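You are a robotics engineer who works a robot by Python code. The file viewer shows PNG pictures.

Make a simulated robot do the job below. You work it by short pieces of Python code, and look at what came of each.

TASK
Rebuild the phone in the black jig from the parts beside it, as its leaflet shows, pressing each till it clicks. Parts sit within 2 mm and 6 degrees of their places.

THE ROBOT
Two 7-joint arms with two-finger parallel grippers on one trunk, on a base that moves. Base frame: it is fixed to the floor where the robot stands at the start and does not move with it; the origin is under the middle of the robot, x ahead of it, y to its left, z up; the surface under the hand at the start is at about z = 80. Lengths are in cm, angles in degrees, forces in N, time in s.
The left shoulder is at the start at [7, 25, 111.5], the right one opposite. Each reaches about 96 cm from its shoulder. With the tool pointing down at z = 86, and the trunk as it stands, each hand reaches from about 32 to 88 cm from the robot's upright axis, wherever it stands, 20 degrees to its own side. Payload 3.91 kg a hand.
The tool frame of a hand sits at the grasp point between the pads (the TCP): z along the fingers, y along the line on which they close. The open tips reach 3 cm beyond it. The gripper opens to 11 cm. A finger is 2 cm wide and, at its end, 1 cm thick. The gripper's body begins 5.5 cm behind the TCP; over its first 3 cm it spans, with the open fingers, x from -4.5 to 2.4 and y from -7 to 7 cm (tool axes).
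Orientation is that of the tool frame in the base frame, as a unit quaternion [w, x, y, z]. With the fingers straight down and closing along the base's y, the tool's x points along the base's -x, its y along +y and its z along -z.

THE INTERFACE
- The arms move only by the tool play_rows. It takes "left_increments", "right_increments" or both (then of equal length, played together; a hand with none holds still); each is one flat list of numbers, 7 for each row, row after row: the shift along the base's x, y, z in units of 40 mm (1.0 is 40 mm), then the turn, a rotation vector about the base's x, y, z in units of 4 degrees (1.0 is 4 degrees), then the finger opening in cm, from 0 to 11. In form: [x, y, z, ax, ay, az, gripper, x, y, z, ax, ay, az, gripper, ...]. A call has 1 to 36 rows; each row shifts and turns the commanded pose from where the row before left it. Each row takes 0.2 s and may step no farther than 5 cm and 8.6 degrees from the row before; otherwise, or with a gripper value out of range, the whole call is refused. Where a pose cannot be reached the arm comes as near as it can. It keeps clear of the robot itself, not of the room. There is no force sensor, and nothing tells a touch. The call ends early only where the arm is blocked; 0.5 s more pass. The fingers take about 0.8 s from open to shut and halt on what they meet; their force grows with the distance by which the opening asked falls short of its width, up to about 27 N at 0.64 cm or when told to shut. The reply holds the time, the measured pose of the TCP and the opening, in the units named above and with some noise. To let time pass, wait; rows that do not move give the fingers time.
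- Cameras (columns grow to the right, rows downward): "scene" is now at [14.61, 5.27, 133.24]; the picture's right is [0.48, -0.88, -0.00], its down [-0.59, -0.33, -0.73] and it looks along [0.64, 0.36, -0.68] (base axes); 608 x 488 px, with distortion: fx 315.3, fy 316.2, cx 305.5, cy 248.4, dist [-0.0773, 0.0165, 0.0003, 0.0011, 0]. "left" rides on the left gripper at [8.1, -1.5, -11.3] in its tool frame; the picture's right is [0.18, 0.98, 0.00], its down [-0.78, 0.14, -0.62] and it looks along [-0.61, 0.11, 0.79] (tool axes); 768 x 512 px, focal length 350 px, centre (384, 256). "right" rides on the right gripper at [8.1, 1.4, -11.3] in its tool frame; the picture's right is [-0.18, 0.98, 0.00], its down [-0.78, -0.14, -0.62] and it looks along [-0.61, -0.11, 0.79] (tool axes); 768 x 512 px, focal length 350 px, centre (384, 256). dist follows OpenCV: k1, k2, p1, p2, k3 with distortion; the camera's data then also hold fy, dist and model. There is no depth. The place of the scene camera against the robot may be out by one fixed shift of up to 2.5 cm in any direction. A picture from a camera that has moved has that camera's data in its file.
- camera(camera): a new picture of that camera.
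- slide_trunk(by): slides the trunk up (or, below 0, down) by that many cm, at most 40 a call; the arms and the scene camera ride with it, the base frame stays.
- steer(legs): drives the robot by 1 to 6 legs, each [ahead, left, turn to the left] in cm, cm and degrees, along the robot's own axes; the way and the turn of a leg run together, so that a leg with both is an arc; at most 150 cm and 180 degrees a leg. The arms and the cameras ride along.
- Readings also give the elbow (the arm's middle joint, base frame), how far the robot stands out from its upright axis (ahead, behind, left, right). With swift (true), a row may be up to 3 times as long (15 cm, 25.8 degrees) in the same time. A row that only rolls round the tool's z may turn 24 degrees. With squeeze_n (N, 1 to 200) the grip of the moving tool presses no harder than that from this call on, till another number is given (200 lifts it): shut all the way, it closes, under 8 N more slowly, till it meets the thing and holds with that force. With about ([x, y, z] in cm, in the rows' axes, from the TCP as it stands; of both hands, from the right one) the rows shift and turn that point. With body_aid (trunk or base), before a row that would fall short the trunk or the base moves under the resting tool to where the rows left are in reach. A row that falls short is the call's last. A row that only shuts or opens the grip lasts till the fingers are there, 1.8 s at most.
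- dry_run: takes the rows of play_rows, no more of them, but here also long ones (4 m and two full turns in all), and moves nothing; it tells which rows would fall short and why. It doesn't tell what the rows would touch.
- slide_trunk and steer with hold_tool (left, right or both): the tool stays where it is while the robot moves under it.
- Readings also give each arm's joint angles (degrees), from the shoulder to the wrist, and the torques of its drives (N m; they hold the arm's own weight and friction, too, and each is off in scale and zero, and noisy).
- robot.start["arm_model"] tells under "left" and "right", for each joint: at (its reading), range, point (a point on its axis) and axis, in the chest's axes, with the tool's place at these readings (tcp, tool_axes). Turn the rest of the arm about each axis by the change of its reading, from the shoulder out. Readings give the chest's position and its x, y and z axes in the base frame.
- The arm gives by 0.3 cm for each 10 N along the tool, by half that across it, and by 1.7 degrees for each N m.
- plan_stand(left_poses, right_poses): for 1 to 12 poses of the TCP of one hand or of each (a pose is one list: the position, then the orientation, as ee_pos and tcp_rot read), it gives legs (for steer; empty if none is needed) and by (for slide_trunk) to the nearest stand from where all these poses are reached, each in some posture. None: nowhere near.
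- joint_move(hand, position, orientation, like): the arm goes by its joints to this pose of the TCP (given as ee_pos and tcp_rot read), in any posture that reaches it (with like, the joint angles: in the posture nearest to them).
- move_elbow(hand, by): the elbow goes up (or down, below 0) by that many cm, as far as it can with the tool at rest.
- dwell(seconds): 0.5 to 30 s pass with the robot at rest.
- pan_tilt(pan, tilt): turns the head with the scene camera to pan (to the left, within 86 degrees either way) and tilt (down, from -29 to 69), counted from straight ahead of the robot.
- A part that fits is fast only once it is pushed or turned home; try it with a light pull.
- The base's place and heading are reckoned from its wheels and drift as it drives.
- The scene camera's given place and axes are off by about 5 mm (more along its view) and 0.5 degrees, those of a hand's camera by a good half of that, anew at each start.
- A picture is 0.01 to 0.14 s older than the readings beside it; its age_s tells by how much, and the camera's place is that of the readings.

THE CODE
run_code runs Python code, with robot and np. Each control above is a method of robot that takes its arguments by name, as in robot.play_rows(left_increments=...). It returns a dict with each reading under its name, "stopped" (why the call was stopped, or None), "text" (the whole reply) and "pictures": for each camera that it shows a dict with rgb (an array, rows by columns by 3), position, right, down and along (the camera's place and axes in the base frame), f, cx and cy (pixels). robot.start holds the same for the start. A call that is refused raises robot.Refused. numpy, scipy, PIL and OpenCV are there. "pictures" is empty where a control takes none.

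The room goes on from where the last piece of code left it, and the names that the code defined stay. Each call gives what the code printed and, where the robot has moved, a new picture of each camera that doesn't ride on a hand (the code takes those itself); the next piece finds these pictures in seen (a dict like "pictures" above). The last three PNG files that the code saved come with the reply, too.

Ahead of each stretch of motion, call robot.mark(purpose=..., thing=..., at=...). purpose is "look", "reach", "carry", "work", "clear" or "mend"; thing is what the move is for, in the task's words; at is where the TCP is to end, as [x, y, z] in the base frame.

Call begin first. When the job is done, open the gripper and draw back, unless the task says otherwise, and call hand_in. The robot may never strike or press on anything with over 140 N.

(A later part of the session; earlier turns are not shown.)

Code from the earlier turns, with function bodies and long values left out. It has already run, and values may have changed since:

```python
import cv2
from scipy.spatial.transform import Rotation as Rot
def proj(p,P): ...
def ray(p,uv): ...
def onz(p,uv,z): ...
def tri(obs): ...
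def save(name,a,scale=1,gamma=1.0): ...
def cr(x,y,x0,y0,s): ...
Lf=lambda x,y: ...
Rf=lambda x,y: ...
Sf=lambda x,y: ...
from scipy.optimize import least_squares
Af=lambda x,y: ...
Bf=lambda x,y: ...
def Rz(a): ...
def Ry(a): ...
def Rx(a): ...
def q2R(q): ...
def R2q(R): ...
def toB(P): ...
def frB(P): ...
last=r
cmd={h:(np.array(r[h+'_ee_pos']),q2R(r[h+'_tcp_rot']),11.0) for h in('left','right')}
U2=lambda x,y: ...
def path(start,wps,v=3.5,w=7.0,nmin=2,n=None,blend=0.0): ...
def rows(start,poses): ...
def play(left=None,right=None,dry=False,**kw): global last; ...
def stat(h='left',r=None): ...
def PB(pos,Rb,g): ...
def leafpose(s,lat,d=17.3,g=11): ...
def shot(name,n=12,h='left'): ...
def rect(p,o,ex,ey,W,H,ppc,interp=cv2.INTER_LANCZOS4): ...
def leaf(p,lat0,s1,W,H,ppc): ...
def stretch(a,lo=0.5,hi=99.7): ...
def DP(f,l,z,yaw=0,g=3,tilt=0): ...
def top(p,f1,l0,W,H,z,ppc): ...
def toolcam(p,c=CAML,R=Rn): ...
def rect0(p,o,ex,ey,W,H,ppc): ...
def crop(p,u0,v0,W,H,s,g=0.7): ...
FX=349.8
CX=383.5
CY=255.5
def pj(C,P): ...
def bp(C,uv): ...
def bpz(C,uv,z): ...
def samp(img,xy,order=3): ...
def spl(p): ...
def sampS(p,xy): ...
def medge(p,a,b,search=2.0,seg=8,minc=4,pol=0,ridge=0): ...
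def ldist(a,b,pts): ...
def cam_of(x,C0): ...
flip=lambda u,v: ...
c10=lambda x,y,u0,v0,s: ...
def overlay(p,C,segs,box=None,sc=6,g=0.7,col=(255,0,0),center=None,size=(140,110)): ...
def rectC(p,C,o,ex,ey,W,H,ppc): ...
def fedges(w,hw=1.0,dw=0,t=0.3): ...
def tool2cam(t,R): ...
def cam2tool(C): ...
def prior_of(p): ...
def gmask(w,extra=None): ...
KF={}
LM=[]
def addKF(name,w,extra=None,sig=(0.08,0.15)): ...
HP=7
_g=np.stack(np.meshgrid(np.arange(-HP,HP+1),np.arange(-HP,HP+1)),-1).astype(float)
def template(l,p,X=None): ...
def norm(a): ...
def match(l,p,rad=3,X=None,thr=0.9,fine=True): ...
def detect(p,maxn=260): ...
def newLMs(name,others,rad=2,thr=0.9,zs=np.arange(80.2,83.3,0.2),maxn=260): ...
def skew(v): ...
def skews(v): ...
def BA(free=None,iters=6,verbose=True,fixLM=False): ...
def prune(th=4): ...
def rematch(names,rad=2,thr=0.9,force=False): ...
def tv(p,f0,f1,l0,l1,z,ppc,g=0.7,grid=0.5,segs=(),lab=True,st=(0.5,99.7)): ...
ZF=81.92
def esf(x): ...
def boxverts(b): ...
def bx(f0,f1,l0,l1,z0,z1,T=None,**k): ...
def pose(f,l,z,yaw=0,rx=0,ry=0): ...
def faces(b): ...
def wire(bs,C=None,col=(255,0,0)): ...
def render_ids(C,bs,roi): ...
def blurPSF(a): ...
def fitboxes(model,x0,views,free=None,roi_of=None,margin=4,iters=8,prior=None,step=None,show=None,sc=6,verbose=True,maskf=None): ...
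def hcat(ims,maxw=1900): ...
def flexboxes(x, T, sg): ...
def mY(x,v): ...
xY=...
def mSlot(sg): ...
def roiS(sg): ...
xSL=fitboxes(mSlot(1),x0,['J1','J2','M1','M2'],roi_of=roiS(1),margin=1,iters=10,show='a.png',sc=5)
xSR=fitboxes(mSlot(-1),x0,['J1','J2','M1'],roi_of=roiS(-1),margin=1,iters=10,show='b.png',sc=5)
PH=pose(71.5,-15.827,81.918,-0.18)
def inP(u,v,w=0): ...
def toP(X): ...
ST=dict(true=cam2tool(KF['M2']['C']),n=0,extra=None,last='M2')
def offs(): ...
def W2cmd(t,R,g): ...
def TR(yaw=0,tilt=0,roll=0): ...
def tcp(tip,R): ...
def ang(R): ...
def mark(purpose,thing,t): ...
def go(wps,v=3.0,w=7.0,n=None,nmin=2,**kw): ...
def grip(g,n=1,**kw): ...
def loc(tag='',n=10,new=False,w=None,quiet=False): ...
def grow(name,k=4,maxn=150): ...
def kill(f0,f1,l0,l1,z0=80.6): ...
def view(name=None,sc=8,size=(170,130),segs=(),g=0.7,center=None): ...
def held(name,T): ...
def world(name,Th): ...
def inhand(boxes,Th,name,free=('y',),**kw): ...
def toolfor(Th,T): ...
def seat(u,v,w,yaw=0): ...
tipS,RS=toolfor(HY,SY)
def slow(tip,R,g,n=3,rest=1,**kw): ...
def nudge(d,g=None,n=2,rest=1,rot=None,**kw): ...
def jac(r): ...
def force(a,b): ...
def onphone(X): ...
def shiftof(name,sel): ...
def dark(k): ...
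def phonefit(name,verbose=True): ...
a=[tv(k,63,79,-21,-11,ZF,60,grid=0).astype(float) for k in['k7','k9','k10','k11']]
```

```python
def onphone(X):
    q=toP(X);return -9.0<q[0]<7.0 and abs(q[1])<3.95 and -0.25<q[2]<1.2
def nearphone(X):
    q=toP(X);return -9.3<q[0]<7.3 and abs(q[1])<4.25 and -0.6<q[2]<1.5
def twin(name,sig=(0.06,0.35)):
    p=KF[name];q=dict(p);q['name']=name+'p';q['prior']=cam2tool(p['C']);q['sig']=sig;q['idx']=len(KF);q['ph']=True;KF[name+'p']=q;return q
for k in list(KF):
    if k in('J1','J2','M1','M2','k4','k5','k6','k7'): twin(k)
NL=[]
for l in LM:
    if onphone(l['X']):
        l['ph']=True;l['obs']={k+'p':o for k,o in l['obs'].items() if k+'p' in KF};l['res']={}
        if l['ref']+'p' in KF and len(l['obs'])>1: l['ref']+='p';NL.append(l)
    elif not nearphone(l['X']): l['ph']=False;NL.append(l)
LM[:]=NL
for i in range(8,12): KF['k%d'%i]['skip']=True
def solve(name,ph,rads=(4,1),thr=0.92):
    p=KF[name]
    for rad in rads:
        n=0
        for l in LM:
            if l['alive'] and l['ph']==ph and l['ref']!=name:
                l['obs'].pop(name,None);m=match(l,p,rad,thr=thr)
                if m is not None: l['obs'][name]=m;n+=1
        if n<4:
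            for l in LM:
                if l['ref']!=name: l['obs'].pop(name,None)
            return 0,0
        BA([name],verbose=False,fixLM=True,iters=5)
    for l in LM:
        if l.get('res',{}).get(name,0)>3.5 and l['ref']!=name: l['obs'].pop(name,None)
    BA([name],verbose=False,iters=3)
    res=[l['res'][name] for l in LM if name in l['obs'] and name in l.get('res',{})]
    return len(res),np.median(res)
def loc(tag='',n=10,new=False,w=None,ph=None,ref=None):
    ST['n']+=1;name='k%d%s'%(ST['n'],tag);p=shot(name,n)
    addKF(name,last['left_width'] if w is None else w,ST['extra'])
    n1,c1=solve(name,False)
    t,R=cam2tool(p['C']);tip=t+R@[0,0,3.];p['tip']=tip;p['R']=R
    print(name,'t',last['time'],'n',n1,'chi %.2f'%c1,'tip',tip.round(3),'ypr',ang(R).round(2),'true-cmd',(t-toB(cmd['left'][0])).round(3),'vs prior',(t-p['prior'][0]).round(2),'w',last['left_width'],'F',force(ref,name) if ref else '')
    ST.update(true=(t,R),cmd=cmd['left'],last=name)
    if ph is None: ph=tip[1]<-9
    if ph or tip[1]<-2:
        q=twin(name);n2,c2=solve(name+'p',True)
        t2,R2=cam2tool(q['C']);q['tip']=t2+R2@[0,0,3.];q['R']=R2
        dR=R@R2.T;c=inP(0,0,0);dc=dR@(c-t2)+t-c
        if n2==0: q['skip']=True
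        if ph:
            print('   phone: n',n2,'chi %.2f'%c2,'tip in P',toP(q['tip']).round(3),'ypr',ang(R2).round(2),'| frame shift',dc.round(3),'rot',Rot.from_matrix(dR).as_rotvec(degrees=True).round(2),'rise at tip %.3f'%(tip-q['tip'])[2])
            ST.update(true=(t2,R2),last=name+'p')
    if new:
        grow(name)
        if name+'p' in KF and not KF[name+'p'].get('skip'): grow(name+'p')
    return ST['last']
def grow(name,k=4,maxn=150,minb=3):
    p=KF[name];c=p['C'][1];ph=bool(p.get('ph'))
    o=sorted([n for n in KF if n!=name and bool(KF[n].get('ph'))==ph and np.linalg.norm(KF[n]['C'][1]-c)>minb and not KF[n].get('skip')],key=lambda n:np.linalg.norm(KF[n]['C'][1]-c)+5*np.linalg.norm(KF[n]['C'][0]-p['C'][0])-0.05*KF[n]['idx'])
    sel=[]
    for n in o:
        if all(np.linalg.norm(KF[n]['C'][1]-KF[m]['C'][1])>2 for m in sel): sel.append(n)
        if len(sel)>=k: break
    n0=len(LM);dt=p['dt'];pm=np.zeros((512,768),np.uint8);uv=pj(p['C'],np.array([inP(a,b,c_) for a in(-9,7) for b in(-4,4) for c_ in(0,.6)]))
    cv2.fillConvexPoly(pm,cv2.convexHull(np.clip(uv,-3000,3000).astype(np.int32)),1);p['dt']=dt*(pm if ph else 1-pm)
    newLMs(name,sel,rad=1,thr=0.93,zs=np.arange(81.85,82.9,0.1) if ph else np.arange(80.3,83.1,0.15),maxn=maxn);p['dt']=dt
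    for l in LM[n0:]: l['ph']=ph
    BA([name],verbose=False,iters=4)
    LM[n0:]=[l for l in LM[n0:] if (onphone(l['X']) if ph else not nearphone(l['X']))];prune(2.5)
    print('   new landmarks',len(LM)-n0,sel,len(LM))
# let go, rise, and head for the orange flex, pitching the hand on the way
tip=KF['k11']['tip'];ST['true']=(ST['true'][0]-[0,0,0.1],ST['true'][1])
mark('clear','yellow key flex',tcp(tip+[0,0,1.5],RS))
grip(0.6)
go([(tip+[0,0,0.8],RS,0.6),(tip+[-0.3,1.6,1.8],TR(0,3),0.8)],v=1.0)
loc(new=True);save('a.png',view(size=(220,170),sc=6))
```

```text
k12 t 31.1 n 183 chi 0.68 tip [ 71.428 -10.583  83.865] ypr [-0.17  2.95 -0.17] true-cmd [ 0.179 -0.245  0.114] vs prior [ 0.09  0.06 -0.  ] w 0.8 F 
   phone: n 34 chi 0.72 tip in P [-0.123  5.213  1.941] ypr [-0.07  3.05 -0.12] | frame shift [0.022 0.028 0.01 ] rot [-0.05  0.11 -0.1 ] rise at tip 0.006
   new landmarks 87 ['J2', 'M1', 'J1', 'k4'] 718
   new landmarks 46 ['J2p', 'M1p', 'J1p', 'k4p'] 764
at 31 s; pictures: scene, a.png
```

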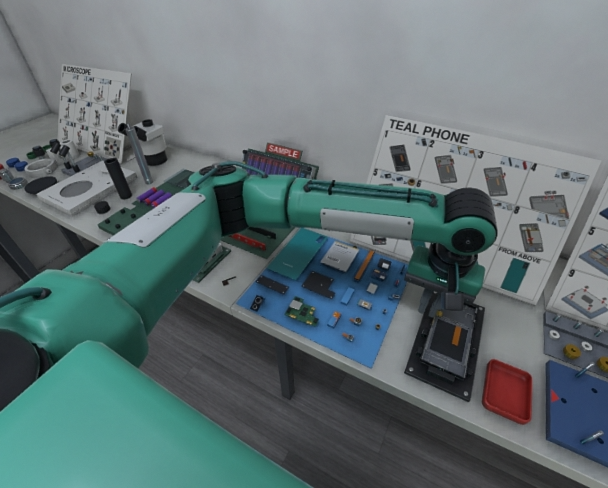

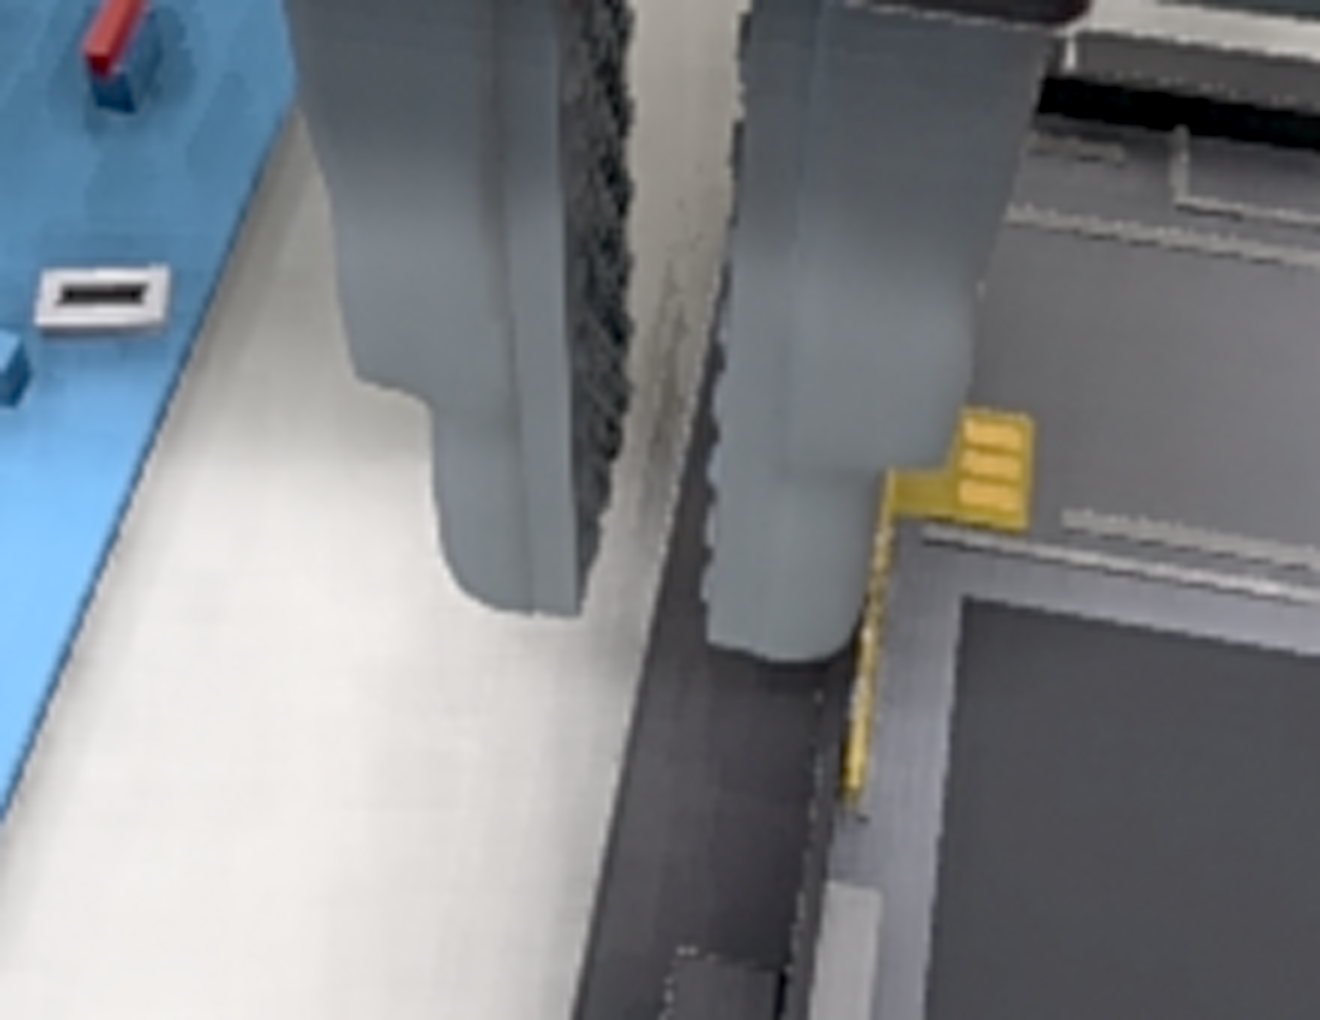

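```python
def frameboxes():
    T=PH;o=[bx(-9,7,-3.625,3.625,-.1,0,T),bx(1.223,1.325,-3.16,3.16,0,.12,T),bx(-6,.786,-2.78,2.78,0,.004,T)]
    for s,x in((1,xSL),(-1,xSR)):
        o+=[bx(x['n1'],7,s*3.625,s*3.755,-.3,.57,T),bx(-9,x['n0'],s*3.625,s*3.755,-.3,.57,T),bx(x['n0'],x['n1'],s*3.578,s*3.86,-.3,.13,T),bx(x['r0'],x['r1'],s*3.345,s*3.444,0,.135,T),bx(-7,-2.0,s*3.18,s*3.625,0,.22,T),bx(2.872,3.437,s*3.33,s*3.625,0,.46,T)]
    return o
def fitseat(boxes,views,u,v,w,yaw=0,free=('u','v'),others=None,roi=None,**kw):
    def part(x): return boxes((inP(x['u'],x['v'],x['w']),PH[1]@Rz(x['yaw'])@Ry(x['ry'])@Rx(x['rx'])))
    def m(x,vw):
        a=part(x);o=frameboxes() if others is None else others
        return a+[dict(b,g=20+i) for i,b in enumerate(o)]
    return fitboxes(m,dict(u=u,v=v,w=w,yaw=yaw,rx=0,ry=0),views,free=list(free),roi_of=lambda x,v_:part(x),**kw)
fitseat(lambda T:flexboxes(xY,T,-1),['k12p'],-1.389,3.511,0,free=('u','v','yaw'),margin=2,show='b.png')
mark('reach','orange key flex',tcp([63.5,3.2,81.3],TR(0,30)))
go([([65.3,-1.8,83.3],TR(0,14),0.8)],v=2.5)
loc(new=True);save('a.png',KF[ST['last']]['rgb'][::-1,::-1],2,0.8)
```

```text
rms {'k12p': 5.6} u=-1.280(0.009) v=3.512(0.007) yaw=0.564(0.169)
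k13 t 32.8 n 11 chi 0.94 tip [65.487 -1.842 83.393] ypr [-0.05 14.21 -0.04] true-cmd [ 0.315 -0.317  0.198] vs prior [ 0.11 -0.06 -0.04] w 0.8 F 
   new landmarks 20 ['k4', 'k1', 'k12', 'M1'] 784
at 33 s; pictures: scene, b.png, a.png
```

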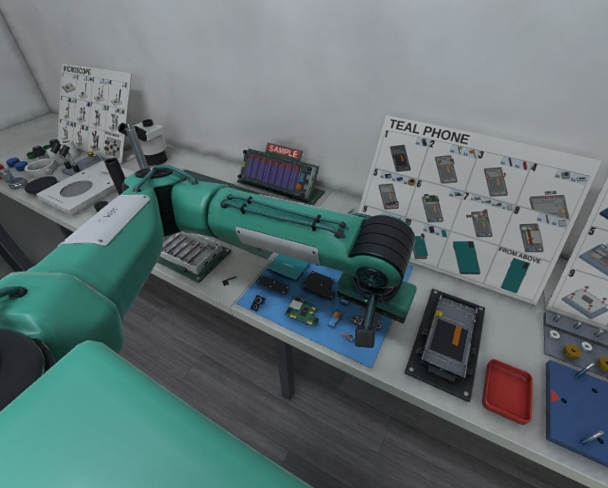

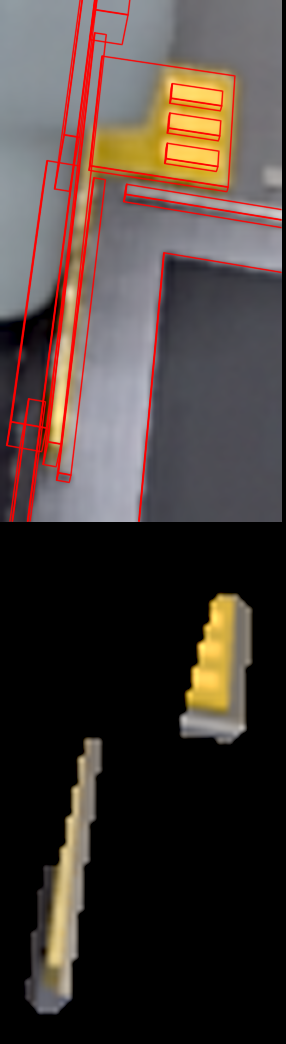

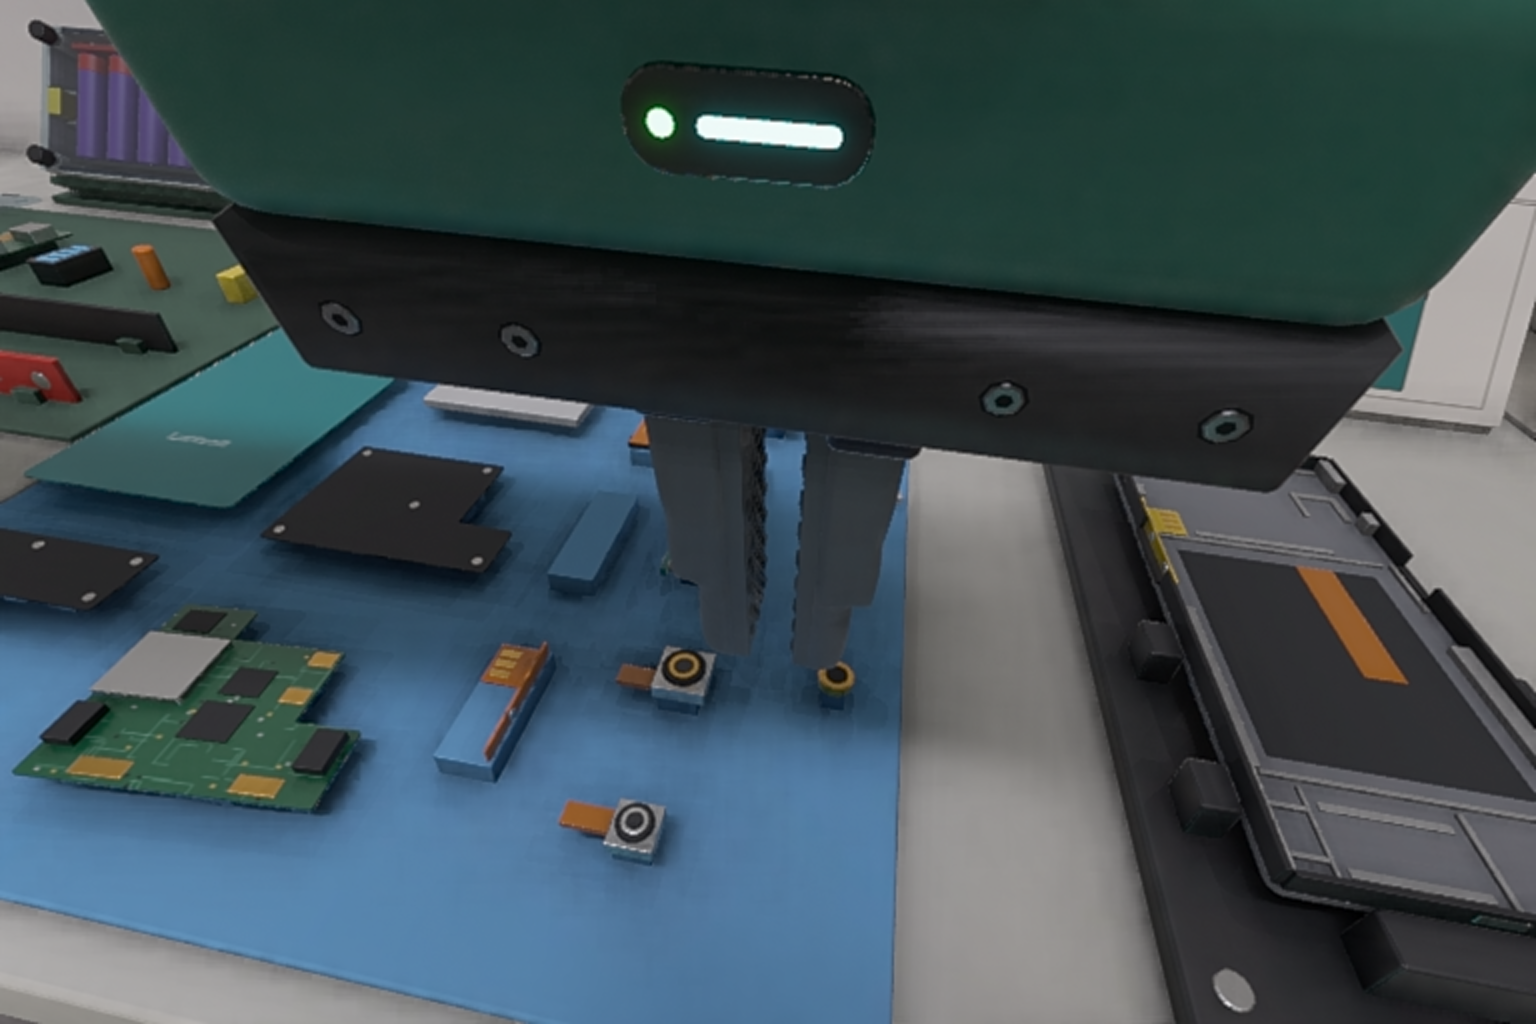

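```python
def template(l,p,X=None):
    X=l['X'] if X is None else X
    Xc=p['C'][0]@(X-p['C'][1])
    if Xc[2]<3: return None
    c=pj(p['C'],X)
    if not(9<c[0]<758 and 9<c[1]<502) or p['dt'][int(c[1]),int(c[0])]<HP+2: return None
    ref=l['ref']
    if len(l['obs'])>1:
        d0=X-p['C'][1];r0=np.linalg.norm(d0);best=1e9
        for n in list(l['obs'])[:8]:
            if n==p['name']: continue
            d=X-KF[n]['C'][1];r_=np.linalg.norm(d);s_=np.linalg.norm(d/r_-d0/r0)+0.5*abs(np.log(r_/r0))+(0 if n==l['ref'] else 0.1)
            if s_<best: best=s_;ref=n
    r=KF[ref]; d=bp(p['C'],c+np.array([[0,0],[1,0],[0,1]]))
    P=p['C'][1]+d*(((X-p['C'][1])@l['n'])/(d@l['n']))[:,None]
    q=pj(r['C'],P);A=(q[1:]-q[0]);sv=np.linalg.svd(A)[1]
    if sv[0]>2.2 or sv[1]<0.45: return None
    return c,samp(r['g'],l['obs'][ref][0]+_g@A)
print(solve('k13',False,thr=0.9),cam2tool(KF['k13']['C'])[0]+cam2tool(KF['k13']['C'])[1]@[0,0,3])
q=twin('k13');print(solve('k13p',True,thr=0.9));grow('k13p')
def mO(x,v):
    T=pose(x['f'],x['l'],x['z'],x['yaw'])
    return flexboxes(x,T,1)+[bx(x['pf0'],x['pf1'],x['pl0'],x['pl1'],x['zm'],x['z'],pose(x['f'],x['l'],0,x['yaw']),g=5)]
X_,e=tri([(dict(position=KF[k]['C'][1],right=KF[k]['C'][0][0],down=KF[k]['C'][0][1],along=KF[k]['C'][0][2],f=FX,cx=CX,cy=CY),U2(*uv)) for k,uv in[('M2',(782,850)),('k13',(547,643))]]);print(X_,e)
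x0=dict(xY);x0.update(f=X_[0]-3.1,l=X_[1],L=3.1,pl0=-.1,pl1=1.3,pf1=3.2)
xO=fitboxes(mO,x0,['M2','k1','k4','k13'],iters=12,show='a.png',sc=5)
```

```text
(36, np.float64(0.6272407092695128)) [65.45541194 -1.85589869 83.40885309]
(20, np.float64(0.8826139017663307))
   new landmarks 14 ['k4p', 'k12p', 'M1p', 'k7p'] 798
[65.2952226   3.91767886 81.46200911] [array([-0.,  0.]), array([ 0., -0.])]
rms {'M2': 9.3, 'k1': 9.3, 'k4': 9.3, 'k13': 10.7} f=62.180(0.008) l=3.954(0.001) z=81.071(0.006) yaw=-0.279(0.042) L=3.091(0.008) t=0.114(0.002) h=0.473(0.008) pl=1.160(0.003) pw=1.207(0.002) pt=0.147(0.007) cs=0.314(0.004) pf0=0.060(0.009) pf1=3.176(0.008) pl0=-0.074(0.002) pl1=1.262(0.002) zm=80.419(0.010)
at 33 s; pictures: a.png
```

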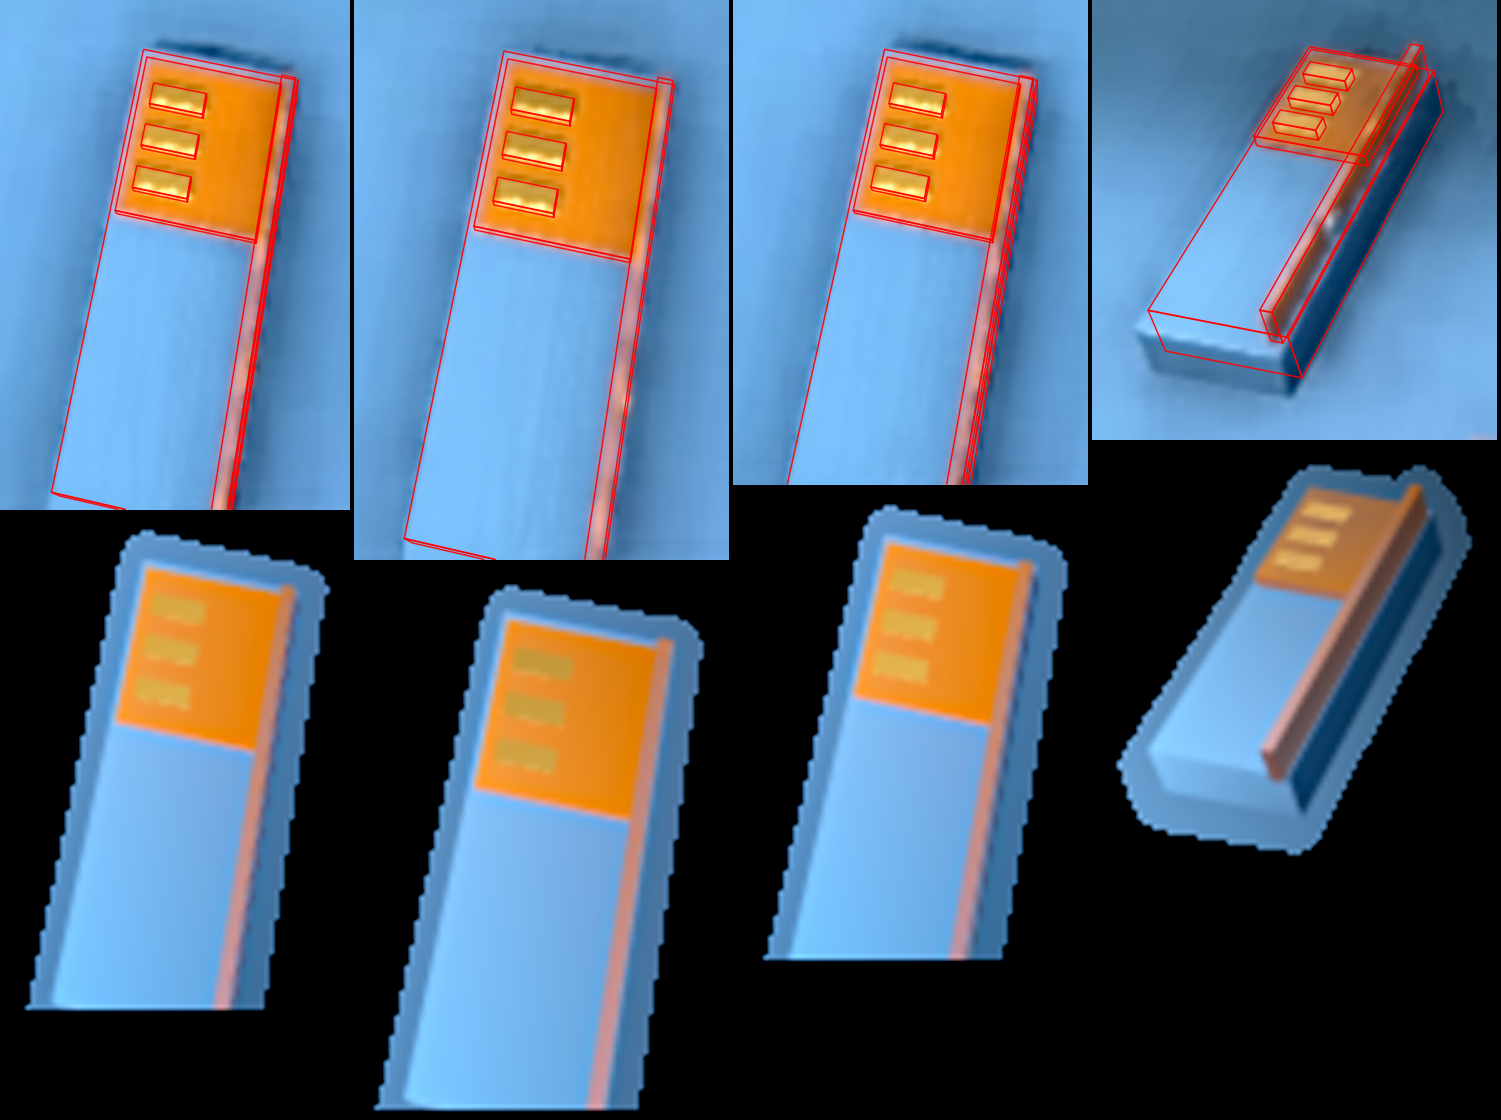

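```python
x0=dict(xO);x0.update(pf0=-0.2,h=0.408,pt=0.075,t=0.103,z=81.11)
xO=fitboxes(mO,x0,['M2','k1','k4','k13'],free=['f','l','z','yaw','L','pf0','pf1','pl0','pl1','zm','pw','pl'],iters=8)
HW=0.974
def cornertip(c,R,side=1): return np.asarray(c,float)-R@[side*HW,0,0]
Rg=TR(-0.25,30);cO=np.array([xO['f']+0.89,xO['l']-0.004,xO['z']+0.19])
go([(cornertip(cO+[0,0,0.9],Rg),Rg,0.8)],v=2.0)
loc(new=True,ph=False);save('a.png',KF[ST['last']]['rgb'][::-1,::-1],2,0.8)
x0=dict(xO)
xO=fitboxes(mO,x0,['M2','k4','k13',ST['last']],iters=8,show='b.png',sc=5)
```

```text
rms {'M2': 9.3, 'k1': 9.4, 'k4': 9.2, 'k13': 7.7} f=62.174(0.008) l=3.956(0.001) z=81.111(0.003) yaw=-0.218(0.039) L=3.104(0.008) pf0=-0.169(0.010) pf1=3.174(0.009) pl0=-0.071(0.001) pl1=1.253(0.002) zm=80.355(0.010) pw=1.207(0.001) pl=1.170(0.003)
k14 t 34.2 n 14 chi 0.64 tip [63.808  3.843 82.78 ] ypr [-0.38 29.56  0.2 ] true-cmd [ 0.236 -0.43   0.301] vs prior [ 0.09 -0.14  0.08] w 0.8 F 
   new landmarks 17 ['k13', 'k1', 'k4', 'k12'] 815
rms {'M2': 9.3, 'k4': 9.1, 'k13': 7.2, 'k14': 8.8} f=62.169(0.007) l=3.959(0.002) z=81.071(0.004) yaw=-0.246(0.046) L=3.105(0.007) t=0.107(0.002) h=0.457(0.006) pl=1.171(0.004) pw=1.204(0.002) pt=0.119(0.005) cs=0.316(0.005) pf0=-0.143(0.009) pf1=3.193(0.008) pl0=-0.084(0.001) pl1=1.258(0.002) zm=80.375(0.008)
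at 34 s; pictures: scene, a.png, b.png
```

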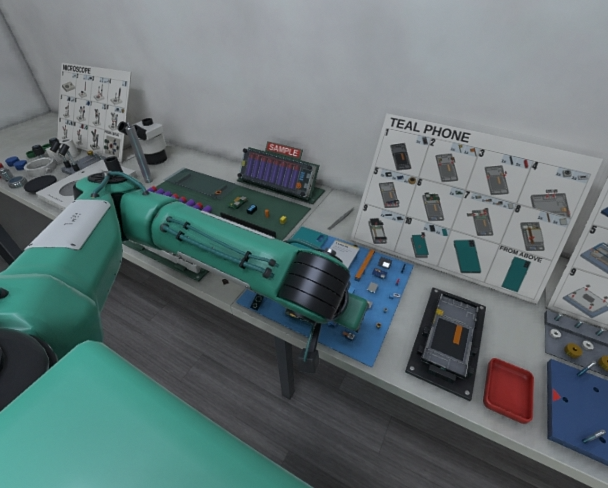

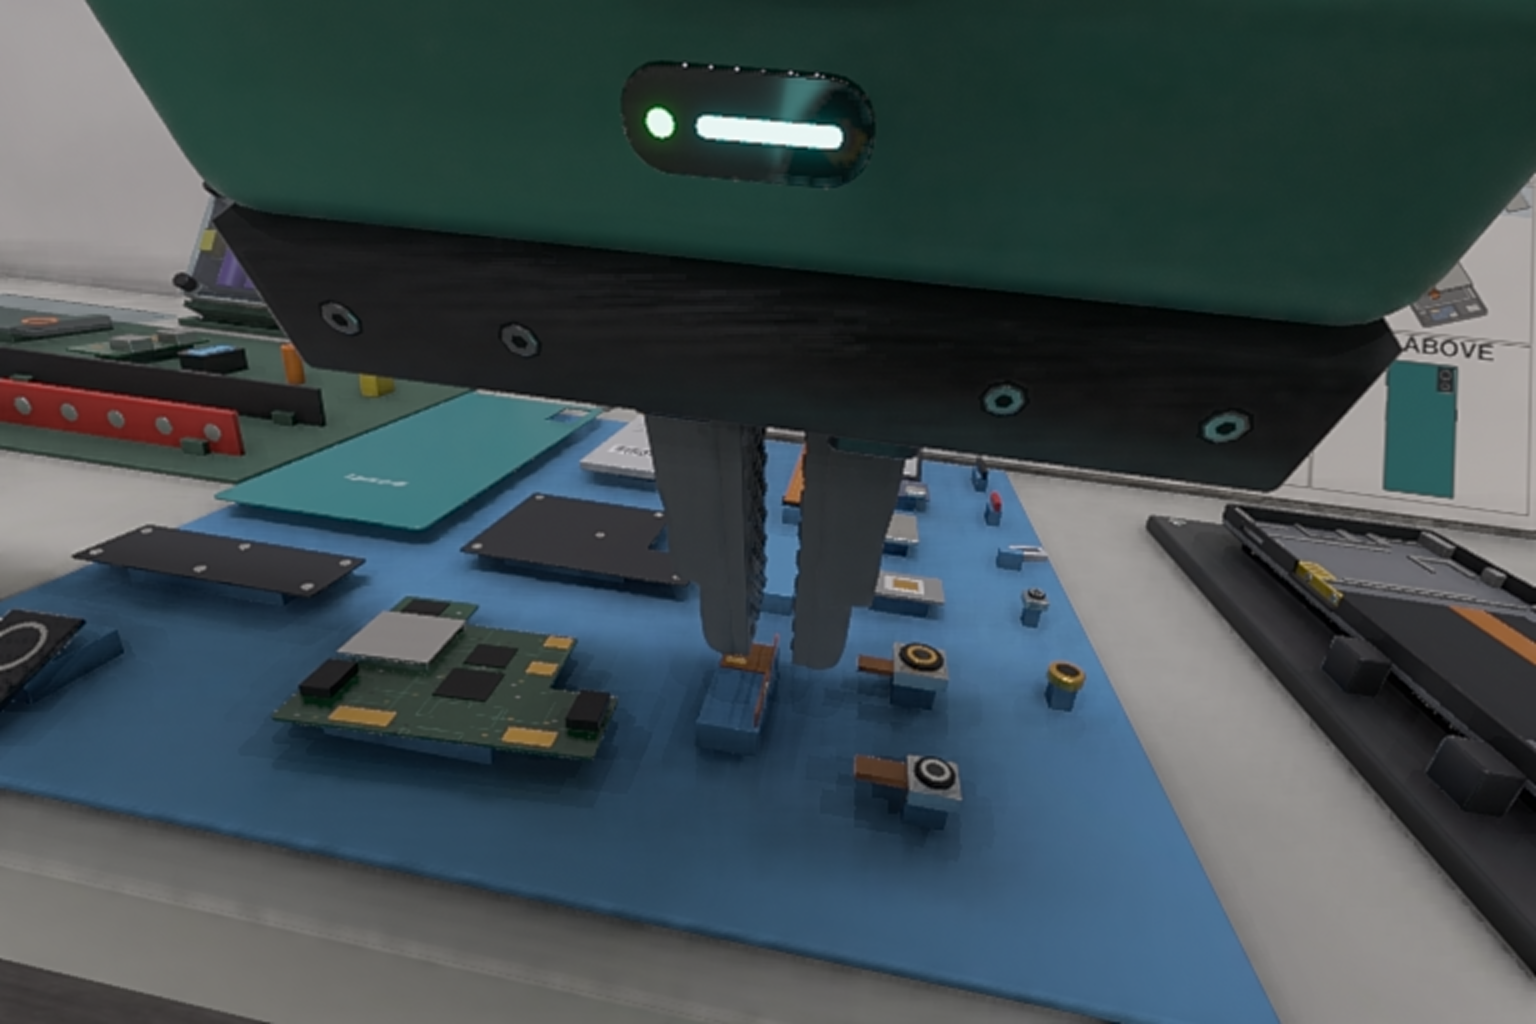

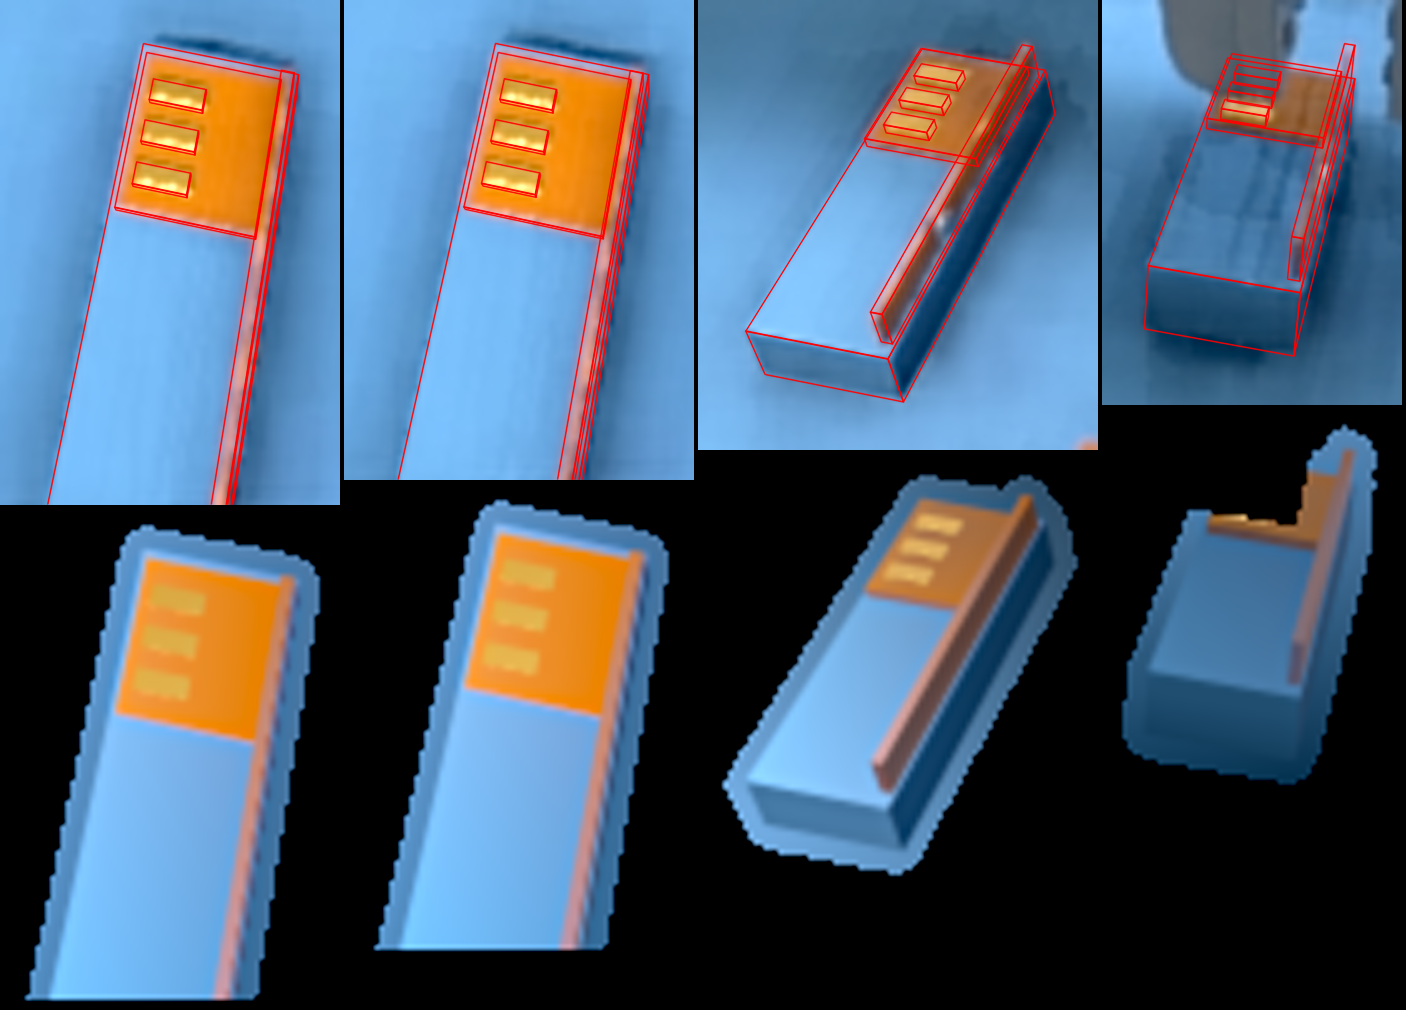

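```python
cO=np.array([xO['f']+0.89,xO['l']-0.004,81.285]);tipG=cornertip(cO,Rg);print(tipG)
slow(tipG,Rg,0.8,n=3,rest=0)
loc(ph=False);save('a.png',view(segs=wire(mO(xO,0)[:2],KF[ST['last']]['C'])))
```

```text
[63.90271957  3.95122109 81.772     ]
k15 t 35.3 n 30 chi 0.74 tip [63.988  4.02  81.655] ypr [-2.500e-01  3.014e+01  3.000e-02] true-cmd [ 0.314 -0.362  0.18 ] vs prior [ 0.05 -0.25  0.  ] w 0.8 F
at 35 s; pictures: scene, a.png
```

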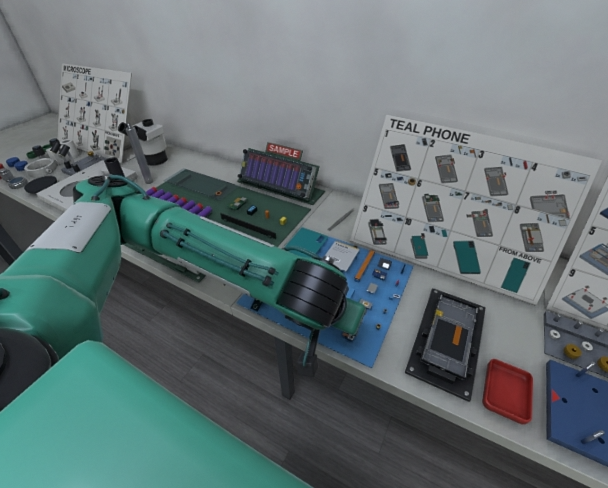

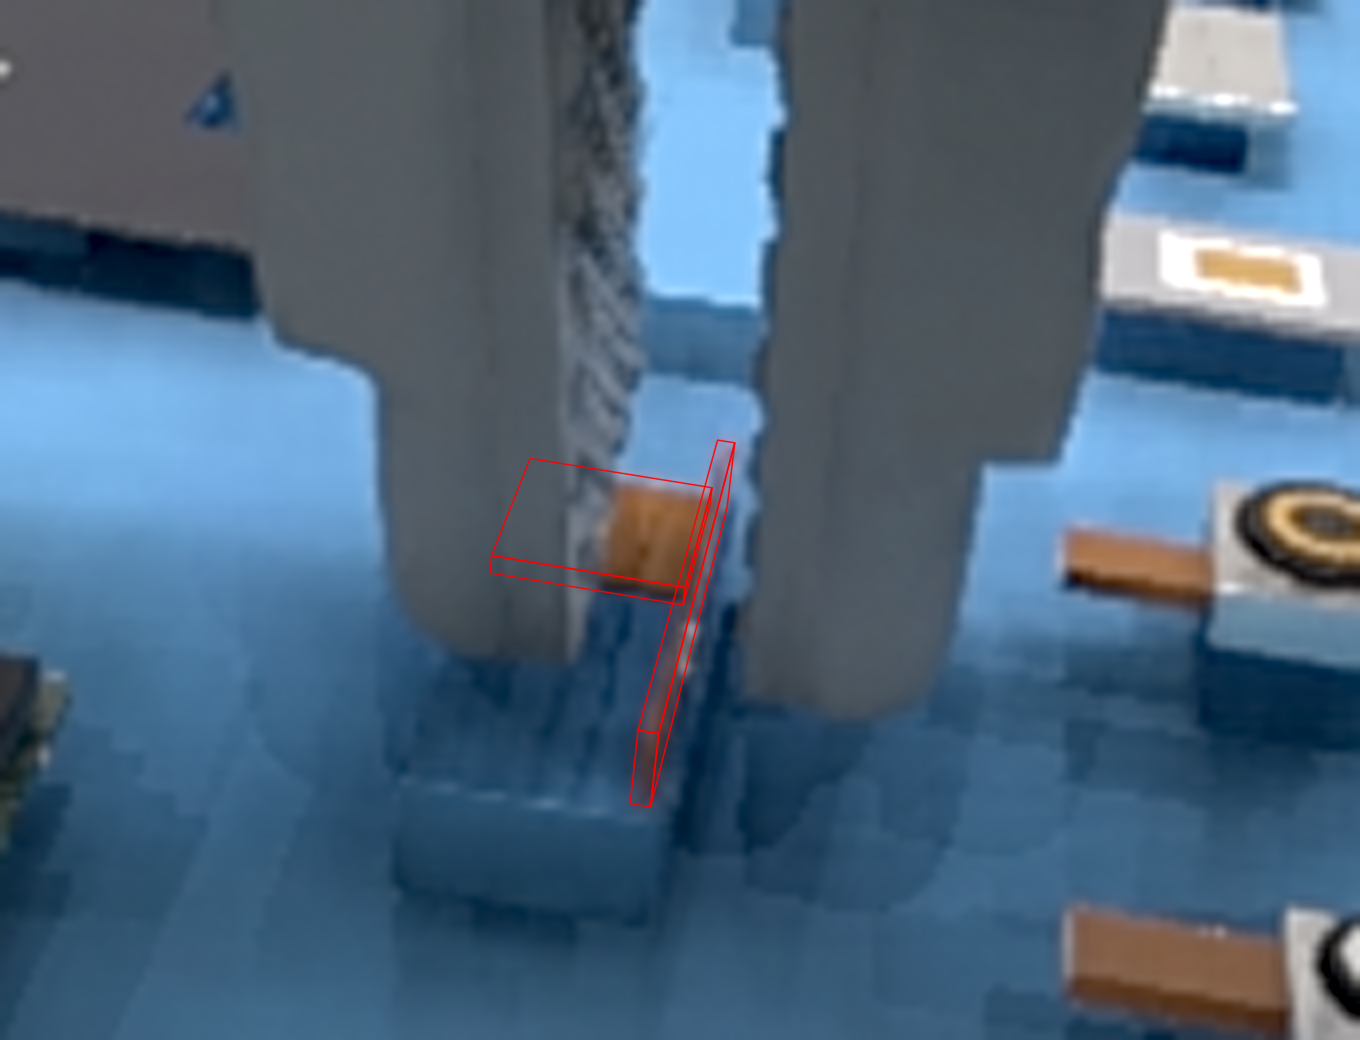

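```python
def corr_close(tip,R,g,**kw):
    P=W2cmd(tcp(tip,R),R,cmd['left'][2]);return play([P,(P[0],P[1],float(g))],**kw)
tipG=cornertip(cO+[0,0,0.02],Rg)
corr_close(tipG,Rg,0.02)
kG=loc(ph=False);a=view(segs=wire(mO(xO,0)[:2],KF[ST['last']]['C']),size=(110,110))
kill(61.8,65.6,3.7,5.5,80.9)
mark('carry','orange key flex',tcp(inP(1.2,-3.51,0.7),Rg))
tip=KF[kG]['tip']
go([(tip+[0,0,0.7],Rg,0.02),(tip+[0.5,-1.0,2.0],Rg,0.02)],v=1.0)
loc(ph=False);save('a.png',hcat([a,view(size=(110,110))]))
```

```text
k16 t 36.0 n 30 chi 0.52 tip [63.975  3.893 81.973] ypr [-0.27 30.31  0.04] true-cmd [ 0.372 -0.421  0.353] vs prior [ 0.14 -0.15  0.04] w 0.0 F 
k17 t 37.7 n 37 chi 0.69 tip [64.29   2.836 83.781] ypr [-0.17 29.81 -0.17] true-cmd [ 0.197 -0.471  0.167] vs prior [ 0.02 -0.1   0.04] w 0.0 F
at 38 s; pictures: scene, a.png
```

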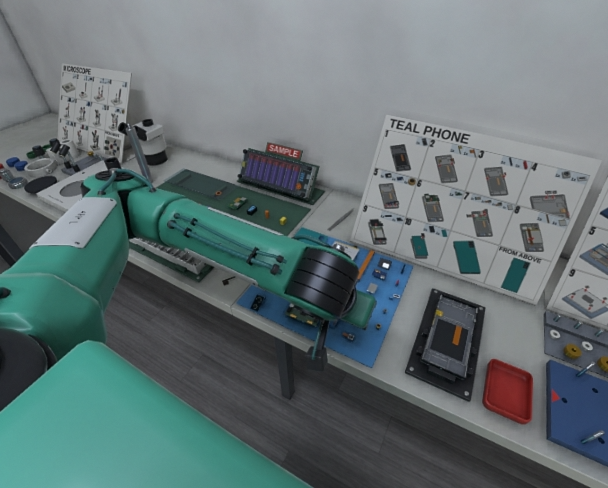

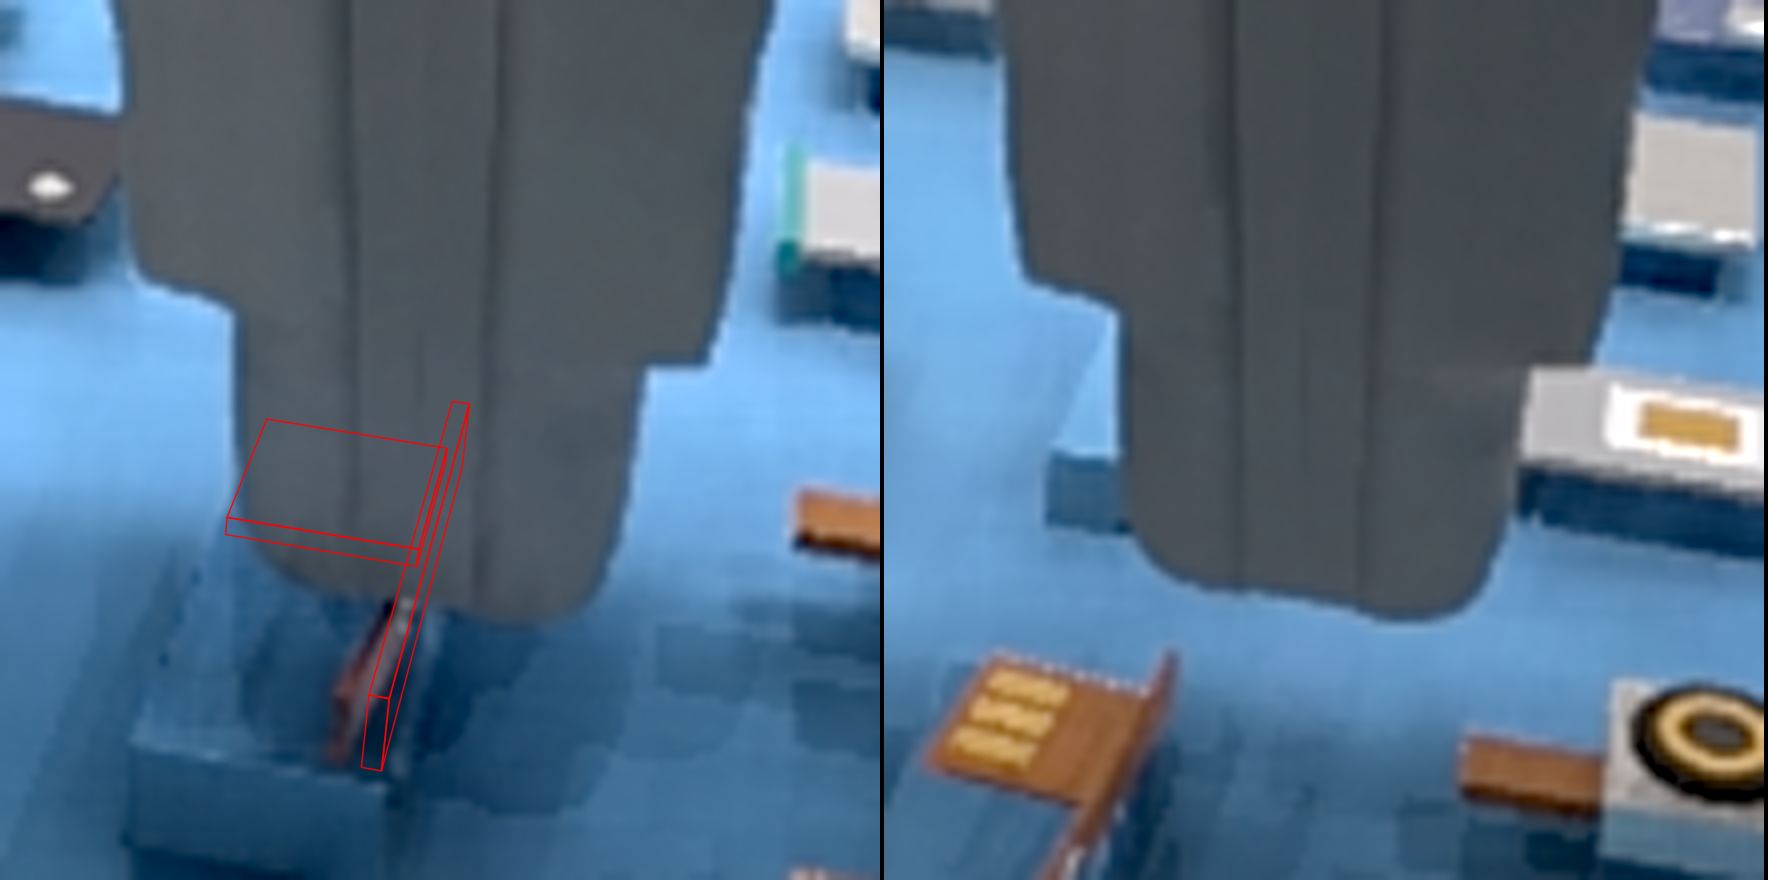

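```python
print(force('k15','k16'),force('k17','k16'))
mark('mend','orange key flex',tcp(tipG,Rg))
P=W2cmd(tcp(tipG+[0.1,-0.3,1.3],Rg),Rg,0.06);ps=[(a,b,0.06) for a,b,_ in path(cmd['left'],[P],n=4)]
play(ps)
loc(ph=False);save('a.png',view(size=(170,150)))
```

```text
[ 0.4 -0.3  3.4] [ 1.6 -0.5  2.5]
k18 t 38.8 n 35 chi 0.61 tip [64.042  3.624 82.99 ] ypr [-0.17 29.79 -0.18] true-cmd [ 0.246 -0.491  0.07 ] vs prior [ 0.15 -0.16  0.01] w 0.0 F
at 39 s; pictures: scene, a.png
```

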